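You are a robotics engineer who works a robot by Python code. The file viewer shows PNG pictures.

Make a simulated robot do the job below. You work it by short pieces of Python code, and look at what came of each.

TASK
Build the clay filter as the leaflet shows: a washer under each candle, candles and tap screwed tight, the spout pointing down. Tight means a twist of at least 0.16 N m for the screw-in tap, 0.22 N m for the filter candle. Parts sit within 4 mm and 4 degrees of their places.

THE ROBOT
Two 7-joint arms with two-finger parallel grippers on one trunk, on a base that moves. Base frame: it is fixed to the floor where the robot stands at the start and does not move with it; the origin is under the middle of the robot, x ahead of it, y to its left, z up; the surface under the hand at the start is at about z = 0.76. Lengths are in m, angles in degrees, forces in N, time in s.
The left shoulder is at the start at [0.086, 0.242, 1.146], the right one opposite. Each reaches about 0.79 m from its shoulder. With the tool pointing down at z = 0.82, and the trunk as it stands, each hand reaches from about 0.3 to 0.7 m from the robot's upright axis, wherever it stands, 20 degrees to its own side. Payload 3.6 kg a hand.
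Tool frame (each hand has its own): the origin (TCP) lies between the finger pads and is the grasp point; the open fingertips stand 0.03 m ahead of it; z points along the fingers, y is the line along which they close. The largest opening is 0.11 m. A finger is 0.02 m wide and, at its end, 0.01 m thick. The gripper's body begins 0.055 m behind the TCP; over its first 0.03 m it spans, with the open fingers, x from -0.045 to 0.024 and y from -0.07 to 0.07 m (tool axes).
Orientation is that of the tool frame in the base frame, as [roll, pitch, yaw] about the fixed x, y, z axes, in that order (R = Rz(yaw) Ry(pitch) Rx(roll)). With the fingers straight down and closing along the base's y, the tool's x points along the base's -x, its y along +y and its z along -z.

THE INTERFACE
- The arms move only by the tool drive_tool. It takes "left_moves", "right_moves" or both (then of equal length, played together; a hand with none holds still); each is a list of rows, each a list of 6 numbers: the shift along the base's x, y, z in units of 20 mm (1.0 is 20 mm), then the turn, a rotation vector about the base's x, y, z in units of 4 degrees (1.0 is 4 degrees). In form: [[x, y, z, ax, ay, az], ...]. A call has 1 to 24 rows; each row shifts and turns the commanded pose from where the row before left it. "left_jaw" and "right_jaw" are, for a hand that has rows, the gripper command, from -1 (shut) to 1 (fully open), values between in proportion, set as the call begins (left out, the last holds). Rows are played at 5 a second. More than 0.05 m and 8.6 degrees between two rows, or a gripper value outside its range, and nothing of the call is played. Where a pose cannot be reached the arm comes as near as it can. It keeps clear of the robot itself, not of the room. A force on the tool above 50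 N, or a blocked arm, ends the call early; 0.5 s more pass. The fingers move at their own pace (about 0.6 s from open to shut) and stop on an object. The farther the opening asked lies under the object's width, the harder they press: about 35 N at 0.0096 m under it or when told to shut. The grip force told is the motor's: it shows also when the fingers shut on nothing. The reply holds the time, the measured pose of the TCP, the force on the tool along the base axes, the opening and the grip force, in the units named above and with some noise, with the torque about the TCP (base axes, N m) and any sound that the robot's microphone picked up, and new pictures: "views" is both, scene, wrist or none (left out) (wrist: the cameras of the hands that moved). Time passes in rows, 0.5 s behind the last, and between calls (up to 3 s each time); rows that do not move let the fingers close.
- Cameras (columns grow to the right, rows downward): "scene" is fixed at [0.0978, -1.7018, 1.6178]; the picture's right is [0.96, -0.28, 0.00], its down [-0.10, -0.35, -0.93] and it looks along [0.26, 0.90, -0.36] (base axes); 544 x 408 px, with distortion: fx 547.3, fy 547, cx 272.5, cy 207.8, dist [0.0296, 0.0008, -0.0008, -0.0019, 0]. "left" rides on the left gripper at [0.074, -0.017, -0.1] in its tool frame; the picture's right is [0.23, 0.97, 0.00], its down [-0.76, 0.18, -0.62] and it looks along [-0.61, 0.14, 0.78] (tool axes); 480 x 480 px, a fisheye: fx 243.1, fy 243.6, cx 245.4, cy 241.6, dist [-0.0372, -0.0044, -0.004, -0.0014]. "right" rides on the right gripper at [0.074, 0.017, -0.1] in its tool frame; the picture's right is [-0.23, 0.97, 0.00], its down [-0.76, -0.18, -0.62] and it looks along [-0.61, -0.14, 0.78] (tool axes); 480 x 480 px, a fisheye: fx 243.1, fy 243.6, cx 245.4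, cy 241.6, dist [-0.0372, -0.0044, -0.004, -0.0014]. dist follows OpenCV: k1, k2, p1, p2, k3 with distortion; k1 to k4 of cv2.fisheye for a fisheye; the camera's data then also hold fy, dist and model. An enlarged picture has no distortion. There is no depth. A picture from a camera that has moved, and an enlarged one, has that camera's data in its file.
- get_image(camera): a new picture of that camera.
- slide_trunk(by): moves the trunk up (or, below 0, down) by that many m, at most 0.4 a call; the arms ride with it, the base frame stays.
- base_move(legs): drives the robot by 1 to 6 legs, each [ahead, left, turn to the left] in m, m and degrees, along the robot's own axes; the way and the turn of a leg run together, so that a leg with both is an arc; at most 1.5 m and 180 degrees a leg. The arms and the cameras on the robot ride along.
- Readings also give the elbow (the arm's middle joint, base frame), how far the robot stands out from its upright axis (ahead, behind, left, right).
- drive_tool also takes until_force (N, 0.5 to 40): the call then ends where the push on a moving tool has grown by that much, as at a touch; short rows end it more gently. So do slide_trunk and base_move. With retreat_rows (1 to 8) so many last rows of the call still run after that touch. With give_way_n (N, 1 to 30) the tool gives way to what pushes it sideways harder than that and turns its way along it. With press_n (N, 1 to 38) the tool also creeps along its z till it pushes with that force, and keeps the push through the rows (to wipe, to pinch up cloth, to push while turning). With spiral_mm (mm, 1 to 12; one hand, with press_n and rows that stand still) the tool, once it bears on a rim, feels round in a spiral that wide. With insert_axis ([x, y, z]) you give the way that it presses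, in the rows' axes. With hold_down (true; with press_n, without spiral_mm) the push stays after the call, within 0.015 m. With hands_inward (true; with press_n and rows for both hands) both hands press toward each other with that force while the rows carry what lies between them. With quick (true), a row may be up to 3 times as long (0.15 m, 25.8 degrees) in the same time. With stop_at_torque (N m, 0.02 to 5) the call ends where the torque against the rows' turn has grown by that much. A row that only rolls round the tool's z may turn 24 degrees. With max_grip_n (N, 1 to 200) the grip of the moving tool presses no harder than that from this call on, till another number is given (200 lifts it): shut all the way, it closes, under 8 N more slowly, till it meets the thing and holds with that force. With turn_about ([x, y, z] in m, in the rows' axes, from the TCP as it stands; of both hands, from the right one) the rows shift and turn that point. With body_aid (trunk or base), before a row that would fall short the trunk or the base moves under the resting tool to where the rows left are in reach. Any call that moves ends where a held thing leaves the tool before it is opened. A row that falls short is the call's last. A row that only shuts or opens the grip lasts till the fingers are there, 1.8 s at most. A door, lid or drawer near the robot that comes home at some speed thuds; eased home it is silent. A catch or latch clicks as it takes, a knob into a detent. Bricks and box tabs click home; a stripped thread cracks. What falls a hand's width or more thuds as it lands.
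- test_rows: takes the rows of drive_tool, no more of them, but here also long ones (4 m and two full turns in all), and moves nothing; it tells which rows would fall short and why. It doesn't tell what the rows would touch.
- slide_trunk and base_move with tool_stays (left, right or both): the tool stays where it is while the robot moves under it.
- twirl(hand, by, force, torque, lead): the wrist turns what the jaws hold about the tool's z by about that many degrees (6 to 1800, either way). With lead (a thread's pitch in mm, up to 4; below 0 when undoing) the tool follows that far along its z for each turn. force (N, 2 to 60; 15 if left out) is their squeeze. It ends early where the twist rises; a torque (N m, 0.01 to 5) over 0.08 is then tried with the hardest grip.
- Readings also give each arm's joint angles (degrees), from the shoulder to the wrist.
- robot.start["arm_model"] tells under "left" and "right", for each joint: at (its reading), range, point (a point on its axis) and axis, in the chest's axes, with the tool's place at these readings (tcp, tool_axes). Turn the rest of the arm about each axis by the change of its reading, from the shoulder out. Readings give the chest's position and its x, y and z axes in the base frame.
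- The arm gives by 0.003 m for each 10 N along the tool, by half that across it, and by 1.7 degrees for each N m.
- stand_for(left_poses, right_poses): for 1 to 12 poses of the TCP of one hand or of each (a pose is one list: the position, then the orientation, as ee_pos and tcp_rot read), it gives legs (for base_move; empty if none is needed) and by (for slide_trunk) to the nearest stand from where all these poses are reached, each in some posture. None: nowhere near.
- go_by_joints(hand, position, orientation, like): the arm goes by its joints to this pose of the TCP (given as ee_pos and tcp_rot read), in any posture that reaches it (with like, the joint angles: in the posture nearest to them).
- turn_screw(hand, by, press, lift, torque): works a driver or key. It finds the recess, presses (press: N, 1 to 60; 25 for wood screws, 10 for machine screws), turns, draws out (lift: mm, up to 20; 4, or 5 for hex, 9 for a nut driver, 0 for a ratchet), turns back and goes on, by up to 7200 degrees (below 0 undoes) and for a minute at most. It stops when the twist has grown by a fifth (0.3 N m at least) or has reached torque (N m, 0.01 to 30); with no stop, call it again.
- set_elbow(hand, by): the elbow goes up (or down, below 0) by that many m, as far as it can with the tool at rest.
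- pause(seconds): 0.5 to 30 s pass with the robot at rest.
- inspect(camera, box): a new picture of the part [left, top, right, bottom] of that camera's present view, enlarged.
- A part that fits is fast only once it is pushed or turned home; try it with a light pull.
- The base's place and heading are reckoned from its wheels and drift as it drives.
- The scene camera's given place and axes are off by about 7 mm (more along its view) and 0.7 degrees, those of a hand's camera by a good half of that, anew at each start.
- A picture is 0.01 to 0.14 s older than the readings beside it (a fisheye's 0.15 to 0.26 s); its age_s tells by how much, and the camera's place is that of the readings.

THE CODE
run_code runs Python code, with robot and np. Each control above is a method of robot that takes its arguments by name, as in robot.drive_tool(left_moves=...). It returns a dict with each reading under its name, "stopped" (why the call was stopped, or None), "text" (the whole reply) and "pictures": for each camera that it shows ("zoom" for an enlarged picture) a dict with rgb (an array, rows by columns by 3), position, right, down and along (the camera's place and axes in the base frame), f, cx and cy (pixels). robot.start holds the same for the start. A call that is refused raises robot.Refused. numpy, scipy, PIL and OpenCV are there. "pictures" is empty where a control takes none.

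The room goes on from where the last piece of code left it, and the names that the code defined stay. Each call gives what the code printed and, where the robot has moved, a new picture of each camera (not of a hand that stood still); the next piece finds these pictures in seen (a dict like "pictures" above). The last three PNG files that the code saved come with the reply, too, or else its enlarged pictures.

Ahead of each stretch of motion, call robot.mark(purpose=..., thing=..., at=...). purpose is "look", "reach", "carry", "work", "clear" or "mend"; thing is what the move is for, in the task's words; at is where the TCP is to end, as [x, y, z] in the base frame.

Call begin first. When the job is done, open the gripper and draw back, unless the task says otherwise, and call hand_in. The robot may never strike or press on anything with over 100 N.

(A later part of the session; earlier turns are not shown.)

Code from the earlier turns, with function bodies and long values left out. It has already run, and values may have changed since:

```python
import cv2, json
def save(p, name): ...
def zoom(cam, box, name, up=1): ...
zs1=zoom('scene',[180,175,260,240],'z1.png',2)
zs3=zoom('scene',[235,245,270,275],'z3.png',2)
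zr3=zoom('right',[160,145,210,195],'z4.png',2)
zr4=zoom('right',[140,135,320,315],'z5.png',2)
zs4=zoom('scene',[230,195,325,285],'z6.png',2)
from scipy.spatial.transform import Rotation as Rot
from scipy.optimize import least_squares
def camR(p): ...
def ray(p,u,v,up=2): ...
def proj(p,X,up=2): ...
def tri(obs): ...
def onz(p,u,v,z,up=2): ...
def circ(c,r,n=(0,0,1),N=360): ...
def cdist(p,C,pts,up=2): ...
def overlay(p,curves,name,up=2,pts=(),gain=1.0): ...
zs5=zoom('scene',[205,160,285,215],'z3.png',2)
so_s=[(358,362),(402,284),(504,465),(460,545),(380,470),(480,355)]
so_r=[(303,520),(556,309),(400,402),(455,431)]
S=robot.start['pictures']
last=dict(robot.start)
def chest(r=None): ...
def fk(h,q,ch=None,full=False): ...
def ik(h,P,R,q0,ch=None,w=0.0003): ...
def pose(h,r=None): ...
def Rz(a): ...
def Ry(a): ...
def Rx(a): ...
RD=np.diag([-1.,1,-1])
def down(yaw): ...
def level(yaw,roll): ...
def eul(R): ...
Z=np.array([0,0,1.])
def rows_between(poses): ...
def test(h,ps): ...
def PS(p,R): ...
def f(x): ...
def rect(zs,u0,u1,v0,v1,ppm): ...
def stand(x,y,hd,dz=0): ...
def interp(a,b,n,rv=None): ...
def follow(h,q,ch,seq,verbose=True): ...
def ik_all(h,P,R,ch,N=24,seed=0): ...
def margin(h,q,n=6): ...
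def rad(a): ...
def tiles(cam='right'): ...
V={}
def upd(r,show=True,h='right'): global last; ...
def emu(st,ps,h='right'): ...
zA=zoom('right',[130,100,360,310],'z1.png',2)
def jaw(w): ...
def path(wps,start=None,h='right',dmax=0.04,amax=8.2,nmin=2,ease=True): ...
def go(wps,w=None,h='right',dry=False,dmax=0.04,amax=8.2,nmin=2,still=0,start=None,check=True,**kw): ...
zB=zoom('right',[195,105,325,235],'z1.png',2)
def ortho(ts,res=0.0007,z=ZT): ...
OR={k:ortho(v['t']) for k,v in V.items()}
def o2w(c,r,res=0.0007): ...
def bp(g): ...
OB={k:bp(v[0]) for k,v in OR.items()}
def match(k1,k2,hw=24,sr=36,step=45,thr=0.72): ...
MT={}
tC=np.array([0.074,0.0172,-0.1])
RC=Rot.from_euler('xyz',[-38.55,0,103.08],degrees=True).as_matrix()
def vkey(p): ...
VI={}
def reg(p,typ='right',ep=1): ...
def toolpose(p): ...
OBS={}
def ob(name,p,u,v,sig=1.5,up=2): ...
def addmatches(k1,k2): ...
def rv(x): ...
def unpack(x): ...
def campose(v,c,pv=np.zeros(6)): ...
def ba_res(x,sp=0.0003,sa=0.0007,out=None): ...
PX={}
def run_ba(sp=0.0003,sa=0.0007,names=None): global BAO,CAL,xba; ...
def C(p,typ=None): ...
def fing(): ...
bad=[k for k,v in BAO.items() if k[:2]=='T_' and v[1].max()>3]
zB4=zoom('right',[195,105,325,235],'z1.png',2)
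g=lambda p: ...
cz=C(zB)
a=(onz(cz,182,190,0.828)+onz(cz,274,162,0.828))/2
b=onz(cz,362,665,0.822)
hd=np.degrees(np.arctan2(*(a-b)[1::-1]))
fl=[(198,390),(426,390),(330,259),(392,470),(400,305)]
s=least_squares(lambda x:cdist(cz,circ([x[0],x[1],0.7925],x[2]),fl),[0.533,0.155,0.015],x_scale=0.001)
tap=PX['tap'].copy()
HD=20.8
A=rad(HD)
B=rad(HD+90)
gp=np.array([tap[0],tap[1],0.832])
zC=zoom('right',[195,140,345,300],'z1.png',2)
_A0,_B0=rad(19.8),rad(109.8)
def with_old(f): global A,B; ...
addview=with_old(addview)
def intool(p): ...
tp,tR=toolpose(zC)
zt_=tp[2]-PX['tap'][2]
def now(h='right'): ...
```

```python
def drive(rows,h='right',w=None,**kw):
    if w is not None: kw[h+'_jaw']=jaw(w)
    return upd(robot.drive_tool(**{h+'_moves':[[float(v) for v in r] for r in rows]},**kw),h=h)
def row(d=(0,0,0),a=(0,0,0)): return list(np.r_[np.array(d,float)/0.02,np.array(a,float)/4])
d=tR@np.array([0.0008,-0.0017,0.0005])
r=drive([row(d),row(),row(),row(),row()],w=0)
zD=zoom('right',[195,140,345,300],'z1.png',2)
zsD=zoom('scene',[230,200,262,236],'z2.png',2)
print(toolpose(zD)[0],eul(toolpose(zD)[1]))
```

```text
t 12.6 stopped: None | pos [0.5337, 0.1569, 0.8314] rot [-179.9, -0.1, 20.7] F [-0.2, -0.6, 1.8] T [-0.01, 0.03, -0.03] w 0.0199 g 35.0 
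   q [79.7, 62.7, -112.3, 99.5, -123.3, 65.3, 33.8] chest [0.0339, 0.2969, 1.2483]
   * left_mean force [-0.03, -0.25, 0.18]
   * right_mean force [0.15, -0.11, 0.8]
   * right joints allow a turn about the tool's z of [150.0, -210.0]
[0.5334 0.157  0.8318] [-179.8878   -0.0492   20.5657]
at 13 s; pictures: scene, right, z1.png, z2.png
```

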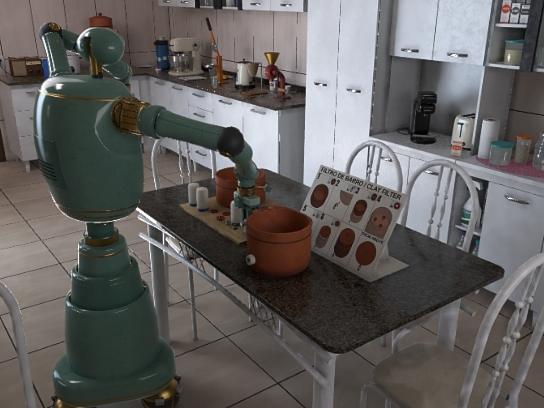

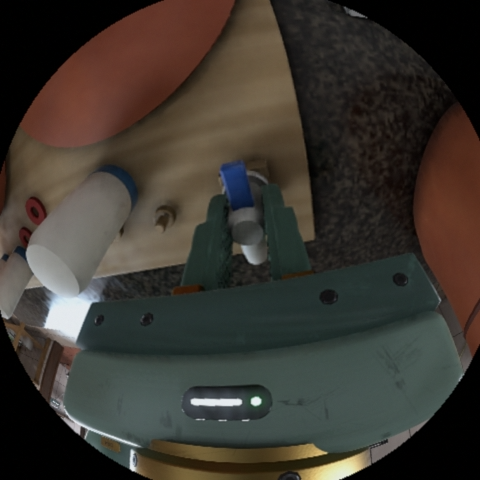

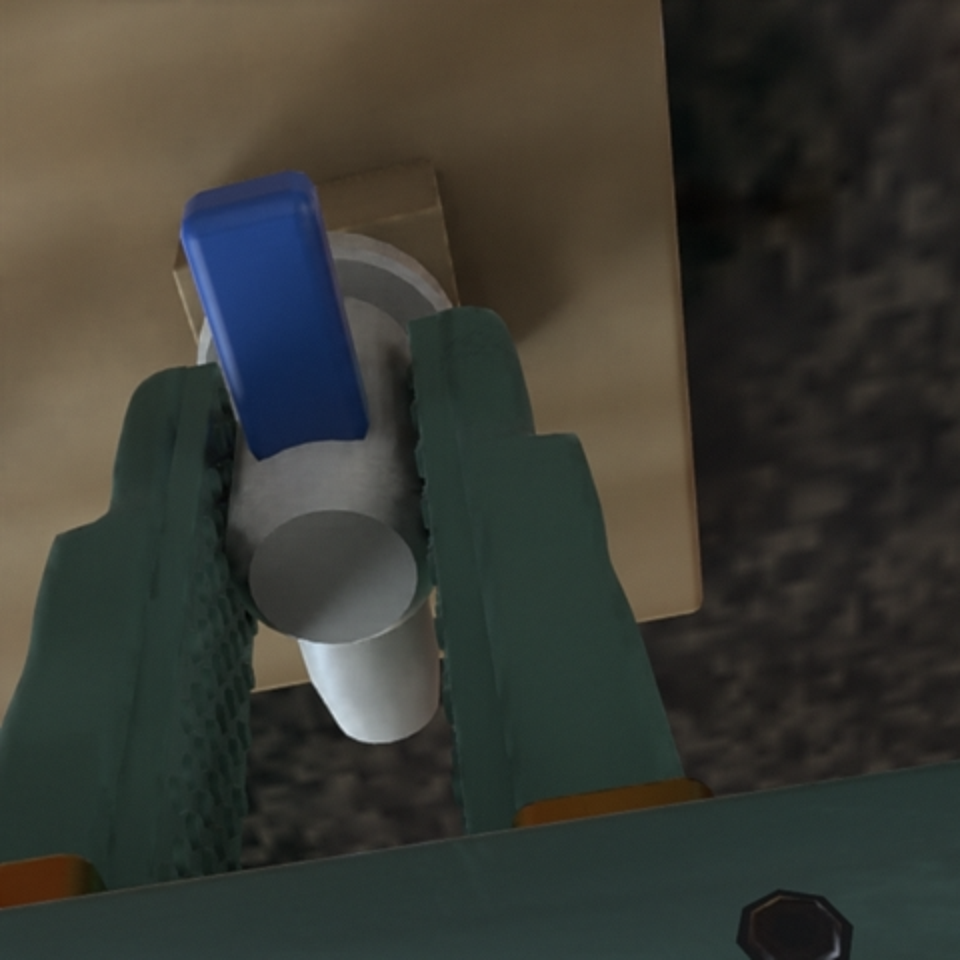

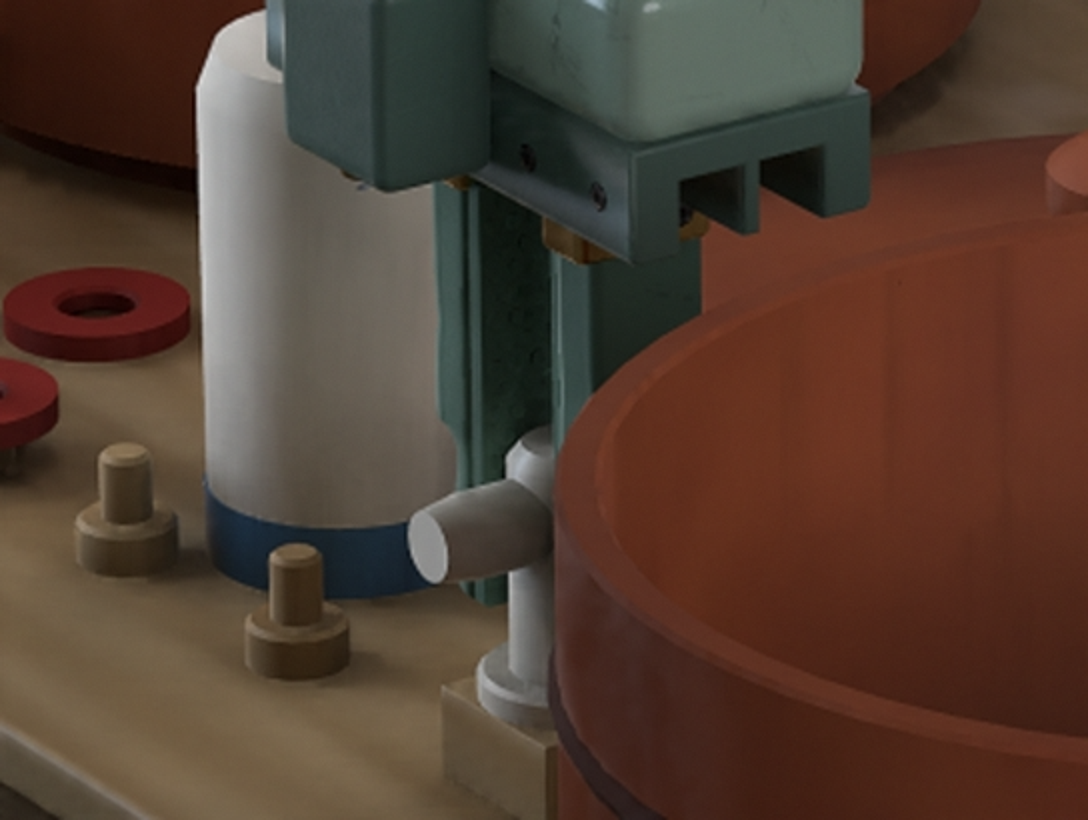

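```python
print('tap end in tool',onz(intool(zD),333,577,-0.002))
# refit socket and lower pot with corrected cameras
def f(x):
    n=[np.cos(x[4]),np.sin(x[4]),0]
    return np.r_[cdist(C(zs3),circ(x[:3],x[3],n),so_s),cdist(C(zr3),circ(x[:3],x[3],n),so_r)]
s=least_squares(f,[0.474,-0.129,0.81,0.017,0.36],x_scale=0.001); print('sock',s.x,np.degrees(s.x[4])); sock=s.x[:3]
ins=[(279,238),(838,240),(555,346),(560,137),(400,326),(700,331)]
inr=[(183,467),(300,403),(440,380),(560,395),(660,440),(760,520),(818,670),(795,748)]
f=lambda x: np.r_[cdist(C(zs4),circ(x[:3],x[3]),ins),cdist(C(zr4),circ(x[:3],x[3]),inr)]
s=least_squares(f,[0.59,-0.085,0.92,0.1],x_scale=0.001); print(s.x,s.fun.round(1)); low_c=s.x[:3]
print('radial',np.degrees(np.arctan2(*(low_c-sock)[1::-1])))
ch=chest(); p0,R0=now()
q1,_,_=ik('right',p0+[-0.03,-0.0,0.085],R0,last['right_joint angles']); print(q1)
for q0 in ([10,70,-110,70,-30,-130,-130],[-15,65,-70,70,-50,-120,-140],[30,70,-130,70,-30,-130,-130]):
    q2,e,ea=ik('right',sock-0.085*A,level(HD,0),q0); q3,e3,_=ik('right',sock-0.04*A,level(HD,0),q2); print(q2.round(0),e,q3.round(0),e3,fk('right',q2,full=True)[2][3])
    for t in np.linspace(0,1,11):
        P,R=fk('right',q1+(q2-q1)*t); tip=P+R[:,2]*0.056
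        print('    ',P,tip,'pot gap %.3f'%(np.linalg.norm((tip-low_c)[:2])-0.107),'a %.3f'%(P@A))
```

```text
tap end in tool [ 0.0012  0.0002 -0.002 ]
sock [ 0.4744 -0.1289  0.8099  0.0162  0.3417] 19.577948771520532
[ 0.5897 -0.0855  0.9198  0.1009] [ 1.3  3.2 -1.4 -3.3 -1.2 -2.3 -2.3 -0.1  2.9  3.5 -2.2 -2.4  0.8 -1. ]
radial 20.6224069713584
[  89.9292   71.0364 -110.8797  115.9881 -126.5536   79.6293   34.0122]
[  -2.   63. -103.   62.  -23. -138. -123.] 0.00025188247402227693 [   7.   65. -107.   64.  -27. -130. -129.] 0.000142928133628806 [ 0.2747 -0.1504  1.0832]
     [0.5034 0.157  0.9168] [0.5034 0.1571 0.8608] pot gap 0.151 a 0.526
     [0.4951 0.1788 0.8683] [0.4923 0.1908 0.8137] pot gap 0.186 a 0.526
     [0.4917 0.1922 0.8281] [0.4898 0.2152 0.7771] pot gap 0.210 a 0.528
     [0.4962 0.1907 0.7943] [0.5001 0.2221 0.7481] pot gap 0.213 a 0.532
     [0.5065 0.1693 0.7657] [0.5202 0.2046 0.7245] pot gap 0.191 a 0.534
     [0.5165 0.1263 0.7437] [0.542  0.1606 0.7075] pot gap 0.144 a 0.528
     [0.5188 0.0656 0.7318] [0.5557 0.0948 0.7014] pot gap 0.076 a 0.508
     [ 0.5082 -0.0039  0.7341] [0.554  0.0185 0.7109] pot gap 0.003 a 0.474
     [ 0.4828 -0.0706  0.7513] [ 0.5341 -0.0536  0.7367] pot gap -0.043 a 0.426
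     [ 0.4441 -0.1239  0.7794] [ 0.4975 -0.1081  0.7733] pot gap -0.012 a 0.371
     [ 0.395  -0.159   0.8099] [ 0.4473 -0.1392  0.8099] pot gap 0.045 a 0.313
[ -21.   63.  -70.   62.  -48. -122. -135.] 0.00013439592706964424 [ -15.   65.  -72.   64.  -51. -115. -139.] 8.772272780569472e-05 [ 0.2403 -0.1682  1.0924]
     [0.5034 0.157  0.9168] [0.5034 0.1571 0.8608] pot gap 0.151 a 0.526
     [0.5022 0.1816 0.8719] [0.5009 0.1933 0.8172] pot gap 0.186 a 0.534
     [0.5027 0.198  0.8339] [0.5029 0.2206 0.7827] pot gap 0.211 a 0.540
     [0.5075 0.2009 0.802 ] [0.5126 0.2321 0.7558] pot gap 0.220 a 0.546
     [0.5154 0.1858 0.7753] [0.5288 0.2221 0.7348] pot gap 0.207 a 0.548
     [0.5224 0.1507 0.7542] [0.5461 0.1878 0.7195] pot gap 0.170 a 0.542
     [0.5227 0.0969 0.7408] [0.5569 0.1308 0.7123] pot gap 0.112 a 0.523
     [0.5112 0.03   0.7386] [0.5543 0.0583 0.7167] pot gap 0.041 a 0.489
     [ 0.4854 -0.0411  0.7501] [ 0.5346 -0.0186  0.7358] pot gap -0.020 a 0.439
     [ 0.4457 -0.1067  0.7753] [ 0.4979 -0.0876  0.7687] pot gap -0.015 a 0.379
     [ 0.395  -0.159   0.8099] [ 0.4473 -0.1392  0.8099] pot gap 0.045 a 0.313
[   4.   62. -113.   62.  -14. -143. -118.] 0.0004642560730495922 [  14.   64. -118.   64.  -18. -135. -124.] 0.00016623139998853714 [ 0.284  -0.1433  1.0789]
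     [0.5034 0.157  0.9168] [0.5034 0.1571 0.8608] pot gap 0.151 a 0.526
     [0.4926 0.1789 0.8673] [0.4891 0.1911 0.8127] pot gap 0.187 a 0.524
     [0.4878 0.192  0.8264] [0.4852 0.2154 0.7756] pot gap 0.211 a 0.524
     [0.4925 0.1895 0.792 ] [0.496  0.2211 0.7459] pot gap 0.214 a 0.528
     [0.504  0.1658 0.7626] [0.518  0.2009 0.7213] pot gap 0.188 a 0.530
     [0.5152 0.1196 0.7401] [0.5416 0.1528 0.7035] pot gap 0.136 a 0.524
     [0.5182 0.0556 0.7288] [0.5562 0.0828 0.698 ] pot gap 0.065 a 0.504
     [ 0.5076 -0.0155  0.7329] [0.5545 0.0044 0.7096] pot gap -0.010 a 0.469
     [ 0.4821 -0.0807  0.7524] [ 0.5342 -0.066   0.7381] pot gap -0.048 a 0.422
     [ 0.4436 -0.1298  0.7815] [ 0.4974 -0.1153  0.7759] pot gap -0.010 a 0.369
     [ 0.395  -0.159   0.8099] [ 0.4473 -0.1392  0.8099] pot gap 0.045 a 0.313
at 13 s; pictures: none, as the robot has not moved
```

```python
HD=20.7; A=rad(HD); B=rad(HD+90)
def ori(yaw,pitch,roll): return Rz(yaw)@Ry(-pitch)@RD@Rz(roll)
def sim(ps,q,every=2):
    for i,(P,R) in enumerate(ps[1:]):
        qn,e,ea=ik('right',P,R,q)
        if i%every==0 or i==len(ps)-2: print('   ',i+1,P.round(3),qn.round(0),round(e+ea,1),'dq',round(np.abs(qn-q).max()))
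        q=qn
    return q
pre=sock-0.08*A
cands={'a':[(p0+[0,0,0.035],R0),(np.array([0.45,0.06,0.87]),ori(HD+50,20,200)),(np.array([0.39,-0.06,0.85]),ori(HD+35,55,150)),(pre,level(HD,90))],
 'b':[(p0+[0,0,0.035],R0),(np.array([0.45,0.04,0.87]),ori(HD,10,160)),(np.array([0.39,-0.09,0.85]),ori(HD,50,120)),(pre,level(HD,90))],
 'c':[(p0+[0,0,0.035],R0),(np.array([0.45,0.02,0.87]),ori(HD-60,30,100)),(np.array([0.39,-0.11,0.85]),ori(HD-45,65,80)),(pre,level(HD,90))]}
for k,w in cands.items():
    ps=path(w,(p0,R0)); print(k,len(ps)-1); sim(ps,np.array(last['right_joint angles']))
    rw=rows_between(ps); print(robot.test_rows(right_moves=rw)['text'])
    for sg in (1,-1):
        print(sg,len(rw),robot.test_rows(right_moves=(rw+[row(0.037*A)]+[row(a=sg*60*A)]*5)[:24])['text'][:150])
```

```text
a 21
    1 [0.533 0.157 0.857] [  83.   65. -112.  103. -123.   69.   33.] 0.0 dq 4
    3 [0.513 0.136 0.869] [  83.   74. -113.  112. -127.   61.   26.] 0.0 dq 7
    5 [0.465 0.08  0.87 ] [  79.   91. -116.  122. -127.   45.   11.] 0.0 dq 9
    7 [0.435 0.036 0.869] [  76.  103. -122.  124. -126.   25.   -2.] 0.0 dq 11
    9 [ 0.41  -0.004  0.863] [  75.  110. -132.  121. -130.   -1.   -6.] 0.0 dq 13
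    11 [ 0.393 -0.041  0.855] [  80.  112. -145.  110. -132.  -28.   -8.] 0.0 dq 13
    13 [ 0.39  -0.072  0.847] [  61.   98. -146.  100.  -97.  -63.  -27.] 0.0 dq 16
    15 [ 0.39  -0.099  0.838] [  47.   87. -146.   95.  -67.  -91.  -37.] 0.0 dq 14
    17 [ 0.392 -0.123  0.829] [  31.   77. -138.   87.  -43. -116.  -36.] 0.0 dq 12
    19 [ 0.395 -0.144  0.818] [  15.   69. -125.   75.  -24. -134.  -32.] 0.0 dq 9
    21 [ 0.4   -0.157  0.81 ] [   5.   63. -113.   62.  -14. -143.  -29.] 0.0 dq 5
every row is in reach
1 21 every row is in reach
-1 21 every row is in reach
b 20
    1 [0.533 0.157 0.855] [  83.   64. -112.  103. -123.   69.   33.] 0.0 dq 4
    3 [0.51  0.126 0.869] [  84.   73. -114.  113. -131.   68.   30.] 0.0 dq 7
    5 [0.456 0.05  0.87 ] [  81.   92. -118.  126. -143.   60.   23.] 0.0 dq 9
    7 [0.431 0.006 0.869] [  79.  103. -125.  131. -163.   50.   24.] 0.0 dq 12
    9 [ 0.41  -0.032  0.864] [ 108.  132. -146.  131. -163.   45.  -15.] 5.0 dq 12
    11 [ 0.395 -0.064  0.857] [ 109.  146. -146.  125. -151.   25.  -41.] 4.4 dq 15
    13 [ 0.39  -0.092  0.85 ] [ 106.  146. -146.  115.  -69.    7. -124.] 14.1 dq 68
    15 [ 0.39  -0.116  0.84 ] [ 110.  146. -146.  108.  -33.   11. -171.] 33.4 dq 5
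    17 [ 0.392 -0.137  0.828] [ 114.  146. -146.  104.  -41.   12. -171.] 60.4 dq 4
    19 [ 0.398 -0.154  0.814] [ 118.  146. -146.  102.  -49.   10. -171.] 89.0 dq 4
    20 [ 0.4   -0.157  0.81 ] [ 119.  146. -146.  102.  -51.   10. -171.] 96.1 dq 2
right hand would fall short: row 9, 11, 14, 15, 16, 17, 18, 19, 20 (row 9: joint 3, 5 at its end (1 is at the shoulder); short by 0.021 m and 8.0 degrees; another posture of the arm reaches the last pose; with body_aid the robot looks for a place from which the rows are in reach)
1 20 right hand would fall short: row 9, 10, 11, 12, 13, 14, 15, 16, 17, 18, 19, 20, 21, 22, 23, 24 (row 9: joint 3, 5 at its end (1 is at the shoulder); s
-1 20 right hand would fall short: row 9, 10, 11, 12, 13, 14, 15, 16, 17, 18, 19, 20, 21, 22, 23, 24 (row 9: joint 3, 5 at its end (1 is at the shoulder); s
c 19
    1 [0.533 0.157 0.856] [  83.   64. -112.  103. -123.   69.   33.] 0.0 dq 4
    3 [0.515 0.129 0.869] [  87.   68. -117.  113. -140.   77.   36.] 0.0 dq 11
    5 [0.469 0.053 0.87 ] [ 103.   74. -146.  127. -163.   82.   42.] 2.2 dq 24
    7 [ 0.437 -0.005  0.869] [ 103.   83. -146.  126. -163.   86.   23.] 38.0 dq 8
    9 [ 0.411 -0.054  0.863] [ -65.  144.  -11.  132. -163.   71.   74.] 57.9 dq 168
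    11 [ 0.393 -0.095  0.855] [ -65.  141.  -14.  130. -163.   74.   64.] 92.9 dq 5
    13 [ 0.39  -0.12   0.846] [ -65.  141.  -16.  128. -163.   74.   59.] 125.4 dq 2
    15 [ 0.391 -0.14   0.835] [ -65.  140.  -17.  124. -163.   70.   56.] 157.1 dq 2
    17 [ 0.394 -0.153  0.821] [ -65.  132.  -15.  116. -163.   61.   45.] 178.3 dq 8
    19 [ 0.4   -0.157  0.81 ] [ -42.   26.   24.   62. -150.  -76.  -37.] 0.0 dq 8
right hand would fall short: row 6, 7, 8, 9, 10, 11, 12, 13, 14, 15, 16, 17, 18, 19 (row 6: joint 3, 5 at its end (1 is at the shoulder); short by 0.038 m and 8.0 degrees; another posture of the arm reaches the last pose; with body_aid the robot looks for a place from which the rows are in reach)
1 19 right hand would fall short: row 6, 7, 8, 9, 10, 11, 12, 13, 14, 15, 16, 17, 18, 19, 20, 21, 22, 23, 24 (row 6: joint 3, 5 at its end (1 is at the sho
-1 19 right hand would fall short: row 6, 7, 8, 9, 10, 11, 12, 13, 14, 15, 16, 17, 18, 19, 20, 21, 22, 23 (row 6: joint 3, 5 at its end (1 is at the shoulde
at 13 s; pictures: scene
```

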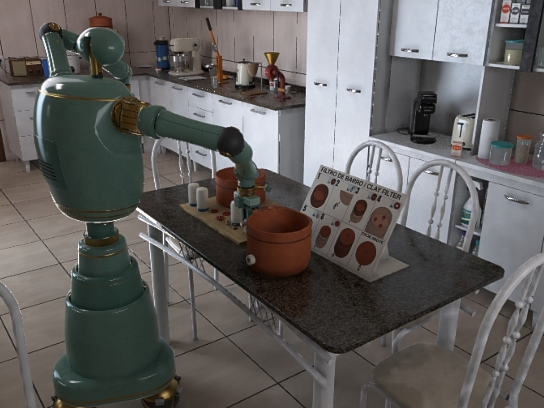

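```python
def boxpts(x,y,z,st=0.008):
    g=[np.linspace(a,b,max(2,int(abs(b-a)/st)+1)) for a,b in (x,y,z)]
    P=np.stack(np.meshgrid(*g),-1).reshape(-1,3)
    m=np.zeros(len(P),bool)
    for i,(a,b) in enumerate((x,y,z)): m|=np.isclose(P[:,i],a)|np.isclose(P[:,i],b)
    return P[m]
def handpts(w):
    L=[]
    for s in (1,-1):
        L+=[boxpts((-.01,.01),(s*w/2,s*(w/2+.01)),(0.005,.03),.005),boxpts((-.011,.011),(s*w/2,s*(w/2+.018)),(-.055,.005),.005)]
    L+=[boxpts((-.024,.024),(-.07,.07),(-.12,-.055)),boxpts((-.045,-.024),(-.03,.03),(-.11,-.055)),boxpts((.055,.095),(-.003,.037),(-.125,-.085)),boxpts((-.04,.04),(-.04,.04),(-.23,-.12),.015)]
    return np.vstack(L)
def cyl(X,c,r,z0,z1,rin=0):
    rr=np.hypot(X[:,0]-c[0],X[:,1]-c[1]); dr=np.maximum(rr-r,rin-rr) if rin else rr-r; dz=np.maximum(X[:,2]-z1,z0-X[:,2])
    return (np.hypot(np.maximum(dr,0),np.maximum(dz,0))+np.minimum(np.maximum(dr,dz),0)).min()
ins=[(158,232),(802,215),(500,320),(650,304),(230,291),(600,140)]
inr=[(470,446),(360,472),(300,545),(289,600),(340,695),(470,746),(600,697),(652,595),(625,520),(560,465)]
s=least_squares(lambda x: np.r_[cdist(C(zs5),circ(x[:3],x[3]),ins),cdist(C(zA),circ(x[:3],x[3]),inr)],[0.58,0.5,0.9,0.1],x_scale=0.001); print('upper',s.x,s.fun.round(1)); upp_c=s.x[:3]
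OBST={'table':lambda X: np.hypot(np.maximum(0.345-X@A,0),np.maximum(X[:,2]-0.7615,0)).min(),
 'low':lambda X: cyl(X,low_c,0.108,0.76,0.92),'upp':lambda X: cyl(X,upp_c,0.108,0.77,upp_c[2],0.1)}
for k in ('c1','c2','c3'): OBST[k]=lambda X,k=k: cyl(X,PX[k],0.026,0.77,0.868)
def clear(ps,w,held=None,skip=()):
    H=handpts(w) if held is None else np.vstack([handpts(w),held])
    out={}
    for k,f in OBST.items():
        if k in skip: continue
        d=[f(P+H@R.T) for P,R in ps]; out[k]=(round(min(d)*1000,1),int(np.argmin(d)))
    print('clearance mm',out)
tappts=np.vstack([boxpts((-.027,.034),(-.008,.008),(0,.02)),boxpts((-.016,.016),(-.016,.016),(.04,.044)),boxpts((-.006,.006),(-.006,.006),(.044,.057))])
qa,_,_=ik('right',p0+[0,0,0.035],R0,last['right_joint angles']); qb,_,_=ik('right',pre,level(HD,0),[-10,65,-85,64,-40,-130,-130]); print(qa,qb)
def ikp(P,q0):
    s=least_squares(lambda q: np.r_[(fk('right',q)[0]-P)*100,np.radians(q-q0)*[1,.6,1,.5,1,1,1]],q0); return s.x
W=[(p0+[0,0,0.035],R0)]
for t,P in [(0.25,[0.465,0.075,0.885]),(0.5,[0.41,-0.01,0.875]),(0.75,[0.385,-0.095,0.85])]:
    q=ikp(np.array(P),qa+(qb-qa)*t); W.append((np.array(P),fk('right',q)[1])); print(q.round(0))
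W.append((pre,level(HD,0)))
ps=[(p0,R0),(p0+[0,0,0.012],R0)]+path(W[1:],W[0]); print(len(ps)-1); sim(ps,np.array(last['right_joint angles'])); clear(ps,0.02,tappts)
print(robot.test_rows(right_moves=rows_between(ps[:1]+ps[2:-1:2]+ps[-1:])+[row(0.037*A)]+[row(a=48*A)]*6)['text'])
```

```text
upper [0.5839 0.511  0.8992 0.1005] [ 2.8  5.7 -3.4 -2.3  0.3 -4.1  0.   2.8 -2.6 -1.9 -3.6  1.1 -3.7 -1.3 -1.9  0.8]
[  84.3034   65.3401 -111.9086  103.9898 -123.3522   70.7518   32.2676] [ -11.3612   63.9241  -85.0739   62.3562  -37.427  -128.0135 -130.7202]
[  62.   97. -103.  120. -101.   22.   -8.]
[  32.  105. -104.  121.  -83.  -31.  -49.]
[   4.   92. -101.  105.  -64.  -84.  -90.]
31
    1 [0.533 0.157 0.844] [  81.   63. -112.  101. -123.   67.   34.] 0.0 dq 2
    3 [0.526 0.149 0.87 ] [  84.   69. -112.  108. -125.   67.   31.] 0.0 dq 4
    5 [0.497 0.116 0.88 ] [  82.   84. -113.  118. -126.   51.   24.] 0.0 dq 9
    7 [0.471 0.084 0.885] [  79.   96. -116.  121. -112.   30.    2.] 0.0 dq 14
    9 [0.447 0.05  0.884] [  77.  104. -121.  123. -114.   17.  -11.] 0.0 dq 8
    11 [0.424 0.016 0.879] [  81.  112. -132.  124. -127.    6.  -15.] 0.0 dq 6
    13 [ 0.409 -0.014  0.874] [  86.  118. -140.  121. -135.   -5.  -24.] 0.0 dq 5
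    15 [ 0.399 -0.04   0.869] [  91.  125. -146.  119. -133.   -8.  -46.] 0.0 dq 16
    17 [ 0.391 -0.063  0.862] [  71.  110. -146.  115.  -87.  -41.  -82.] 0.0 dq 15
    19 [ 0.386 -0.084  0.855] [  58.  100. -146.  109.  -74.  -67.  -88.] 0.0 dq 12
    21 [ 0.385 -0.101  0.847] [  49.   91. -146.  103.  -61.  -87.  -95.] 0.0 dq 9
    23 [ 0.385 -0.116  0.84 ] [  41.   83. -145.   99.  -45. -105. -101.] 0.0 dq 9
    25 [ 0.387 -0.13   0.832] [  32.   77. -140.   92.  -31. -121. -105.] 0.0 dq 7
    27 [ 0.389 -0.142  0.824] [  23.   71. -133.   83.  -20. -133. -108.] 0.0 dq 6
    29 [ 0.394 -0.152  0.816] [  14.   66. -126.   72.  -11. -142. -111.] 0.0 dq 6
    31 [ 0.4   -0.157  0.81 ] [  10.   62. -121.   62.   -6. -147. -114.] 0.0 dq 4
clearance mm {'table': (np.float64(13.3), 0), 'low': (np.float64(11.2), 8), 'upp': (np.float64(177.0), 0), 'c1': (np.float64(21.7), 0), 'c2': (np.float64(224.0), 0), 'c3': (np.float64(296.4), 0)}
every row is in reach
at 13 s; pictures: scene
```

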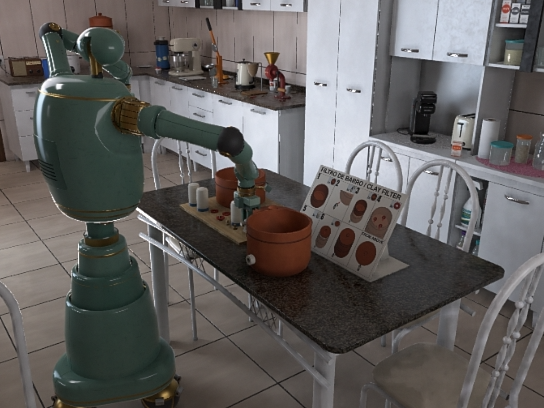

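```python
robot.mark(purpose='carry',thing='screw-in tap',at=(sock-0.05*A).tolist())
r=drive([row([0,0,0.008]),row([0,0,0.014]),row([-0.004,0,0.02]),row([-0.02,-0.004,0.018]),row([-0.02,-0.008,0.008])])
p1,R1=now()
zE=zoom('right',[195,140,345,300],'z1.png',2)
u,v=proj(C(S['scene']),p1+[0,0,-0.025],1)[0]; zsE=zoom('scene',[u-16,v-14,u+16,v+14],'z2.png',2)
qa=np.array(last['right_joint angles'])
W=[]
for t,P in [(0.25,[0.44,0.07,0.895]),(0.5,[0.395,-0.01,0.88]),(0.75,[0.38,-0.095,0.85])]:
    q=ikp(np.array(P),qa+(qb+[0,0,0,0,0,0,30]-qa)*t); W.append((np.array(P),fk('right',q)[1])); print(q.round(0))
W.append((pre,level(HD,30)))
ps=path(W,(p1,R1),amax=8.4); print(len(ps)-1); sim(ps,qa); clear(ps,0.02,tappts)
```

```text
t 14.1 stopped: None | pos [0.4899, 0.1463, 0.8998] rot [-179.9, -0.2, 20.7] F [-0.3, 0.3, 0.6] T [0.02, 0.0, -0.04] w 0.0199 g 34.6 
   q [87.0, 73.0, -111.6, 117.9, -129.0, 76.9, 36.0] chest [0.034, 0.2969, 1.2483]
   * right joints allow a turn about the tool's z of [140.0, -210.0]
[  63.  101. -104.  125. -105.   27.    2.]
[  32.  107. -104.  124.  -85.  -27.  -32.]
[   4.   93. -101.  106.  -65.  -82.  -67.]
25
    1 [0.483 0.138 0.899] [  86.   77. -112.  120. -130.   72.   35.] 0.0 dq 5
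    3 [0.458 0.099 0.897] [  83.   93. -115.  126. -125.   50.   23.] 0.0 dq 12
    5 [0.434 0.06  0.894] [  79.  105. -119.  126. -109.   28.   -2.] 0.0 dq 12
    7 [0.408 0.019 0.887] [  76.  113. -127.  127. -117.   11.  -10.] 0.0 dq 9
    9 [ 0.393 -0.016  0.878] [  78.  118. -136.  123. -123.   -5.  -18.] 0.0 dq 6
    11 [ 0.387 -0.046  0.869] [  88.  126. -145.  120. -132.   -9.  -30.] 0.0 dq 6
    13 [ 0.382 -0.073  0.86 ] [  68.  109. -146.  114.  -86.  -46.  -64.] 0.0 dq 19
    15 [ 0.38  -0.094  0.851] [  53.   96. -146.  106.  -70.  -75.  -68.] 0.0 dq 14
    17 [ 0.381 -0.111  0.842] [  45.   87. -146.  101.  -52.  -97.  -75.] 0.0 dq 11
    19 [ 0.383 -0.127  0.833] [  34.   79. -142.   94.  -36. -116.  -78.] 0.0 dq 9
    21 [ 0.387 -0.141  0.824] [  24.   72. -134.   85.  -23. -130.  -81.] 0.0 dq 7
    23 [ 0.393 -0.152  0.816] [  14.   67. -125.   73.  -13. -141.  -83.] 0.0 dq 6
    25 [ 0.4   -0.157  0.81 ] [   9.   62. -120.   62.   -7. -147.  -85.] 0.0 dq 4
clearance mm {'table': (np.float64(16.4), 25), 'low': (np.float64(27.3), 5), 'upp': (np.float64(204.7), 0), 'c1': (np.float64(70.5), 0), 'c2': (np.float64(233.3), 0), 'c3': (np.float64(301.9), 0)}
at 14 s; pictures: scene, right, z1.png, z2.png
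```

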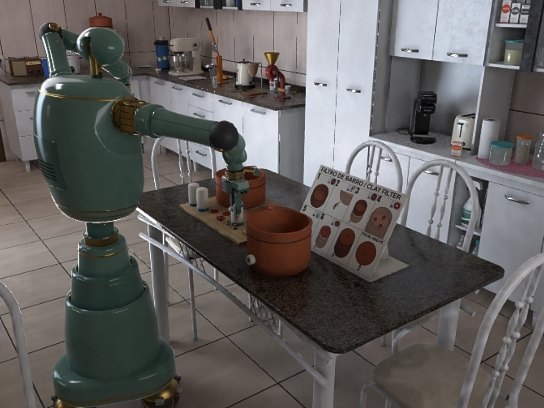

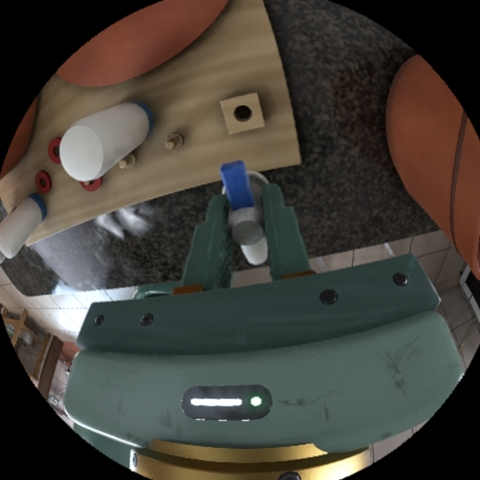

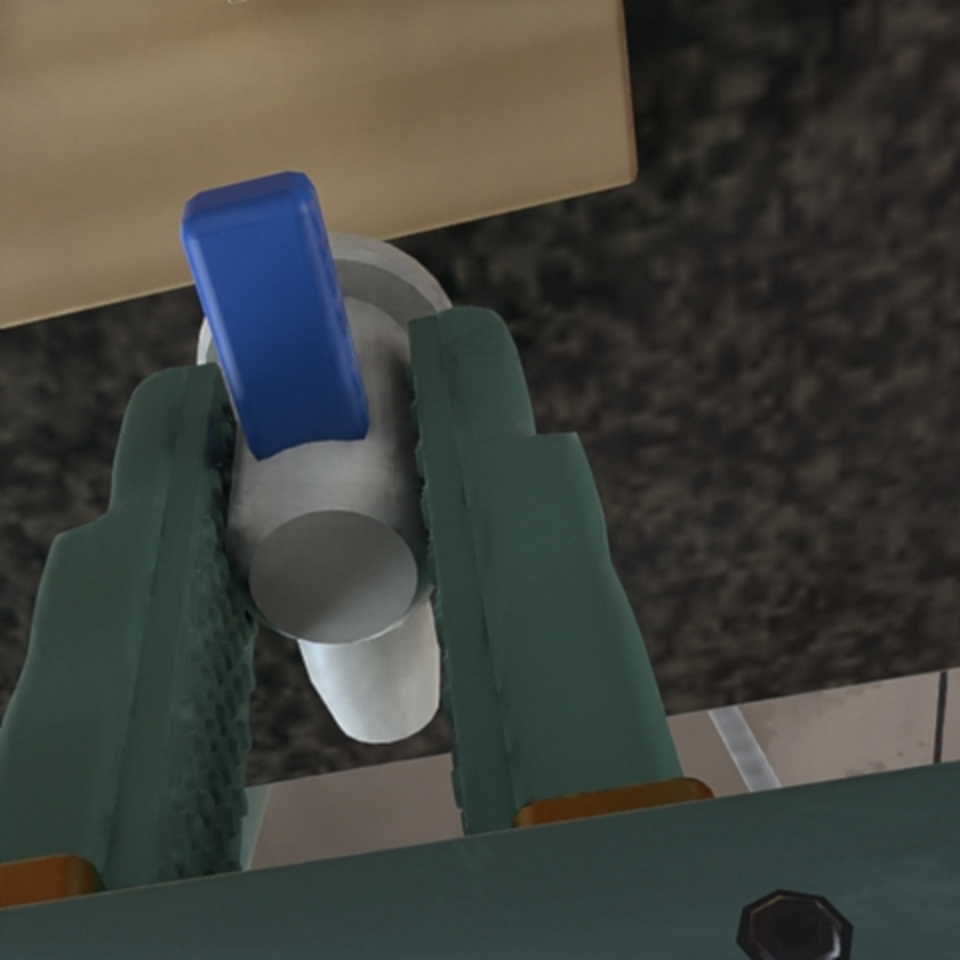

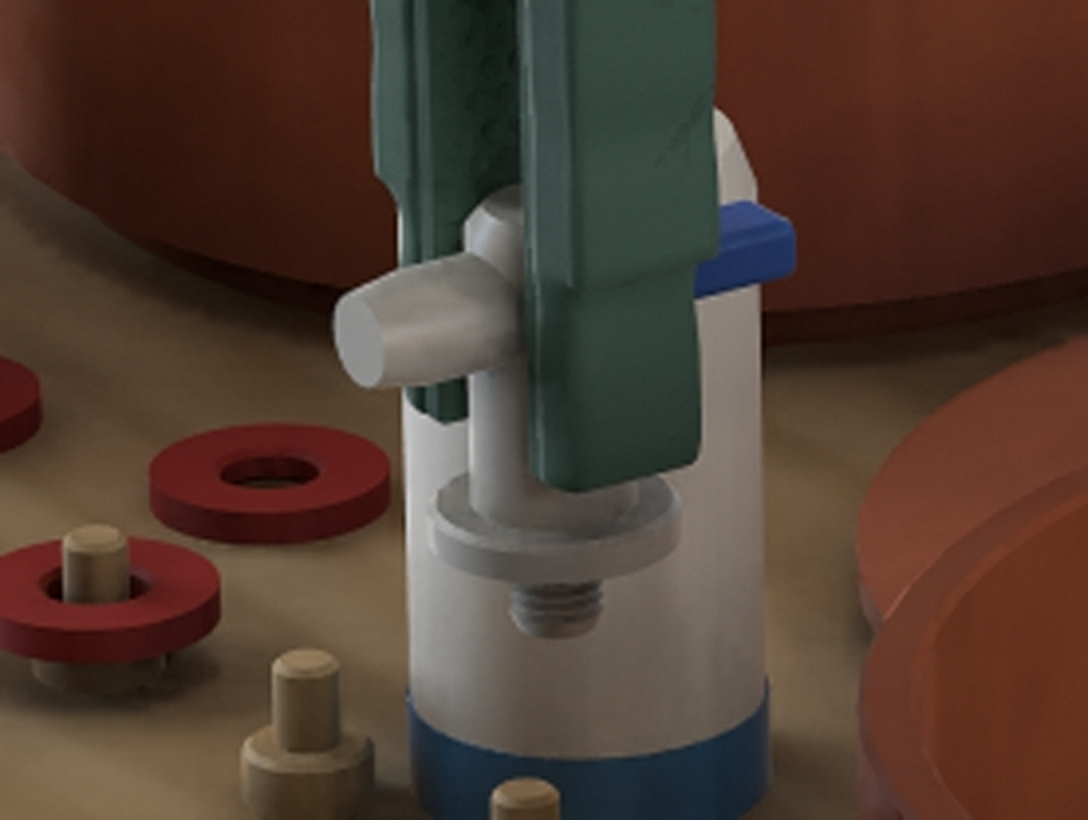

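```python
W=[]
for t,P in [(0.25,[0.44,0.07,0.895]),(0.5,[0.395,-0.01,0.88]),(0.75,[0.38,-0.095,0.85])]:
    q=ikp(np.array(P),qa+(qb+[0,0,0,0,0,0,42]-qa)*t); W.append((np.array(P),fk('right',q)[1]))
W.append((pre,level(HD,42)))
ps=path(W,(p1,R1),amax=8.45); print(len(ps)-1); clear(ps,0.02,tappts)
r=go(W,start=(p1,R1),amax=8.45)
r=upd(robot.pause(seconds=0.5))
zF=zoom('right',[195,110,305,220],'z1.png',2)
zsF=zoom('scene',[222,248,260,276],'z2.png',2)
tp,tR=toolpose(zF); print(tp-pre,np.degrees(Rot.from_matrix(tR@level(HD,42).T).as_rotvec()))
```

```text
24
clearance mm {'table': (np.float64(19.0), 24), 'low': (np.float64(26.7), 5), 'upp': (np.float64(204.7), 0), 'c1': (np.float64(70.5), 0), 'c2': (np.float64(233.3), 0), 'c3': (np.float64(301.9), 0)}
t 19.3 stopped: None | pos [0.4008, -0.1612, 0.8109] rot [89.5, 48.0, 110.6] F [1.0, 0.3, -0.4] T [-0.03, 0.0, -0.02] w 0.0199 g 34.9 
   q [2.0, 62.7, -108.2, 60.6, -17.8, -140.1, -77.7] chest [0.0337, 0.2968, 1.2487]
   * right joints allow a turn about the tool's z of [260.0, -120.0]
t 19.8 stopped: None | pos [0.4007, -0.1613, 0.8108] rot [89.7, 48.1, 110.6] F [-1.2, -0.6, -0.6] T [-0.02, 0.0, -0.02] w 0.0199 g 35.3 
   q [2.0, 62.8, -108.2, 60.7, -17.8, -140.1, -77.7] chest [0.0337, 0.2967, 1.2487]
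   * left_mean force [0.05, -0.22, 0.03]
   * right_mean force [0.49, -0.21, -0.57]
[ 0.0009 -0.0043 -0.0018] [ 0.1617 -0.2488  0.1167]
at 20 s; pictures: scene, right, z1.png, z2.png
```

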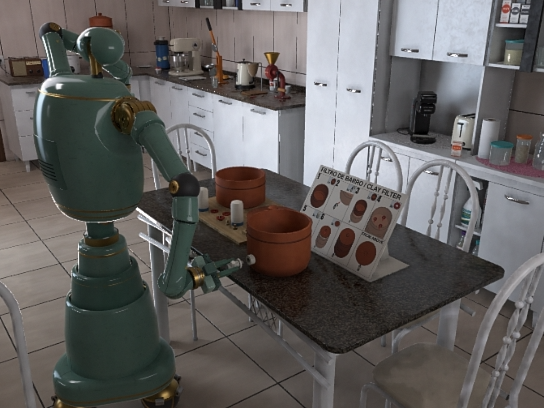

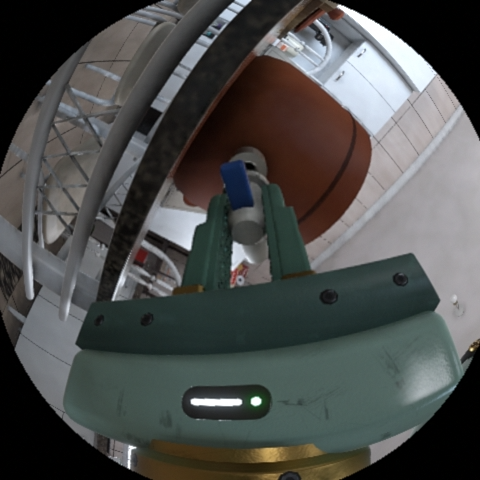

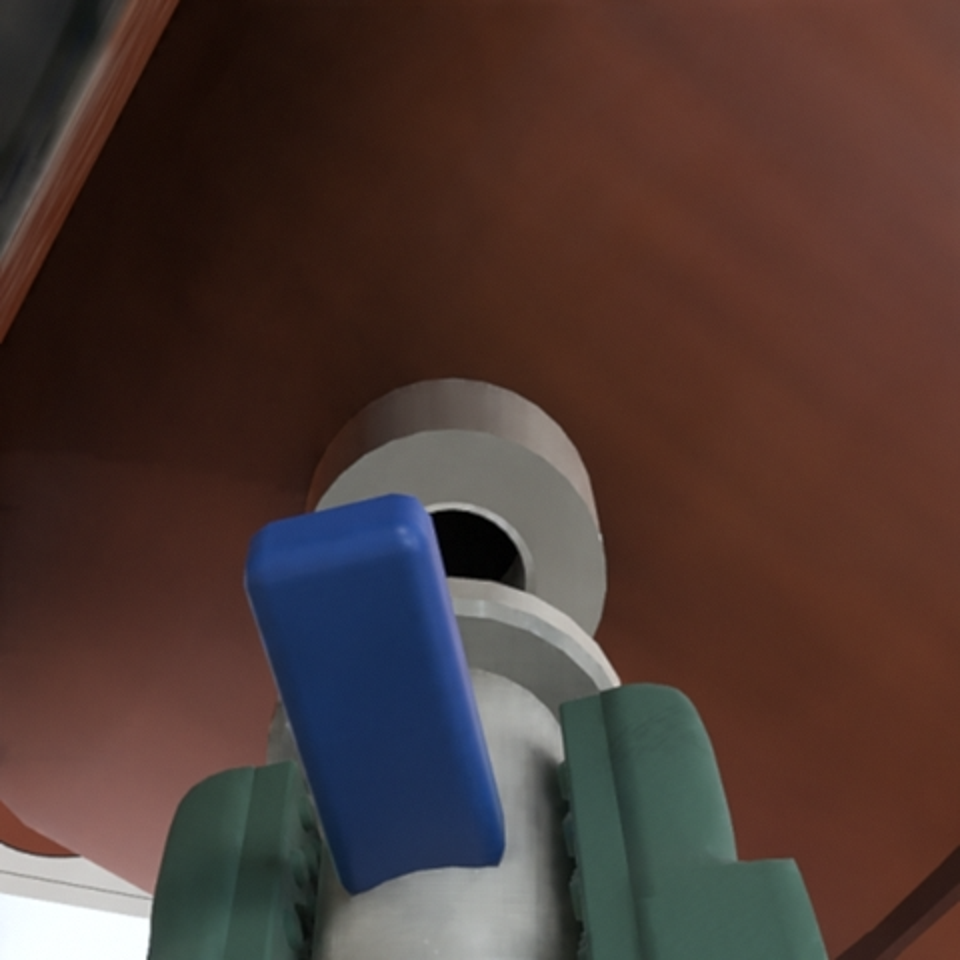

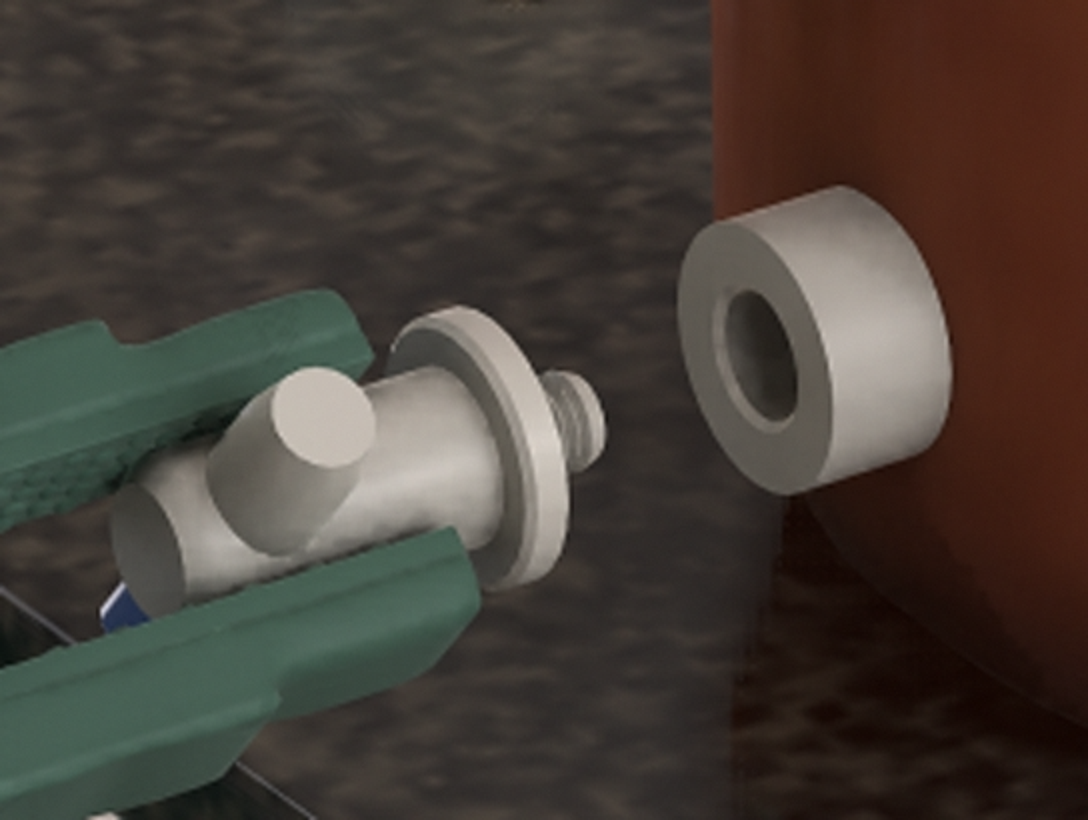

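```python
from scipy.ndimage import map_coordinates, gaussian_filter
def snap(p,pts,rng_=5,up=2):
    g=gaussian_filter(p['rgb'].astype(float),(1,1,0)); gy,gx=np.gradient(g,axis=(0,1))
    Jxx=(gx*gx).sum(2);Jyy=(gy*gy).sum(2);Jxy=(gx*gy).sum(2); mag=np.sqrt(Jxx+Jyy); out=[]
    for u,v in pts:
        x,y=(u+.5)/up-.5,(v+.5)/up-.5; sl=np.s_[max(0,int(y)-2):int(y)+4,max(0,int(x)-2):int(x)+4]
        th=0.5*np.arctan2(2*Jxy[sl].sum(),Jxx[sl].sum()-Jyy[sl].sum()); t=np.linspace(-rng_/up,rng_/up,51)
        m=map_coordinates(mag,[y+t*np.sin(th),x+t*np.cos(th)],order=3); b=t[m.argmax()]
        out.append(((x+b*np.cos(th)+.5)*up-.5,(y+b*np.sin(th)+.5)*up-.5))
    return np.array(out)
ho=snap(zF,[(325,500),(380,447),(450,429),(520,449),(606,580),(599,625)]); hi=snap(zF,[(460,503),(510,525),(535,580)],3)
so2=snap(zsF,[(678,305),(722,222),(833,410),(785,494),(700,410),(805,295),(740,470),(690,250)])
sfl=snap(zsF,[(470,307),(520,350),(562,450),(569,510),(555,567)]); hfl=snap(zF,[(470,579),(550,607),(590,640),(612,675)])
send=snap(zsF,[(160,510),(182,555),(186,590),(135,487)],4)
def f(x):
    P=x[:3]; sk=sock+x[5]*A+x[6]*Z; ht=intool(zF); loc=lambda X:(X-P)@tR
    fc=np.array([x[3],0,0.0435+x[7]])
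    return np.r_[cdist(ht,loc(circ(sk,x[4],A)),ho),cdist(ht,loc(circ(sk,x[8],A)),hi),cdist(C(zsF),circ(sk,x[4],A),so2),
      cdist(C(zsF),P+circ(fc,0.016)@tR.T,sfl),cdist(ht,circ(fc,0.016),hfl),(proj(C(zsF),P+tR@[x[3],0,-0.002+x[7]])[0]-[148,550]),x[7]/0.001,(x[3]-0.001)/0.001]
s=least_squares(f,np.r_[tp,0.001,0.016,0,0,0,0.008],x_scale=0.001); print(s.x,s.fun.round(1))
Pv=s.x[:3]; skv=sock+s.x[5]*A+s.x[6]*Z; tip=Pv+tR@[s.x[3],0,0.056]
print('visual tcp - read',(Pv-tp)*1000,'socket - tip (A,B,Z)',np.stack([A,B,Z])@(skv-tip)*1000, 'tool z',np.stack([A,B,Z])@tR[:,2])
print('fk',(fk('right',last['right_joint angles'])[0]-tp)*1000)
```

```text
[ 0.3936 -0.161   0.8036 -0.002   0.0159 -0.0108 -0.007   0.0044  0.0089] [  3.    1.6  -0.1  -1.2  -0.1   1.1  -0.2  -0.3   0.5   1.4  -2.3   0.3  -4.   -0.1  -0.3  -1.9   1.9 -18.9  38.3  55.9  26.5 -27.2  -3.    0.5   0.9   1.9
  72.9 -21.4   4.4  -3. ]
visual tcp - read [-6.9361  0.3926 -4.5199] socket - tip (A,B,Z) [20.1839  2.7199 -2.466 ] tool z [1.     0.002  0.0051]
fk [-0.3326 -0.7285  2.4661]
at 20 s; pictures: none, as the robot has not moved
```

```python
def tapcurves(P,R,ox=0.001): return [P+circ([ox,0,0.0435],0.016)@R.T,P+circ([ox,0,-0.002],0.008)@R.T,P+circ([ox,0,0.056],0.005)@R.T]
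overlay(C(zsF),[circ(sock,0.016,A)]+tapcurves(tp,tR),'z1.png')
overlay(C(zF),[circ(sock,0.016,A)]+tapcurves(tp,tR),'z2.png')
print(C(zsF)['position'],C(zs1)['position'],vkey(zsF) in VI)
overlay(C(zsE),tapcurves(p1,R1),'z3.png')
```

```text
[ 0.0972 -1.6992  1.6157] [ 0.1328 -1.698   1.6184] False
at 20 s; pictures: z1.png, z2.png, z3.png
```

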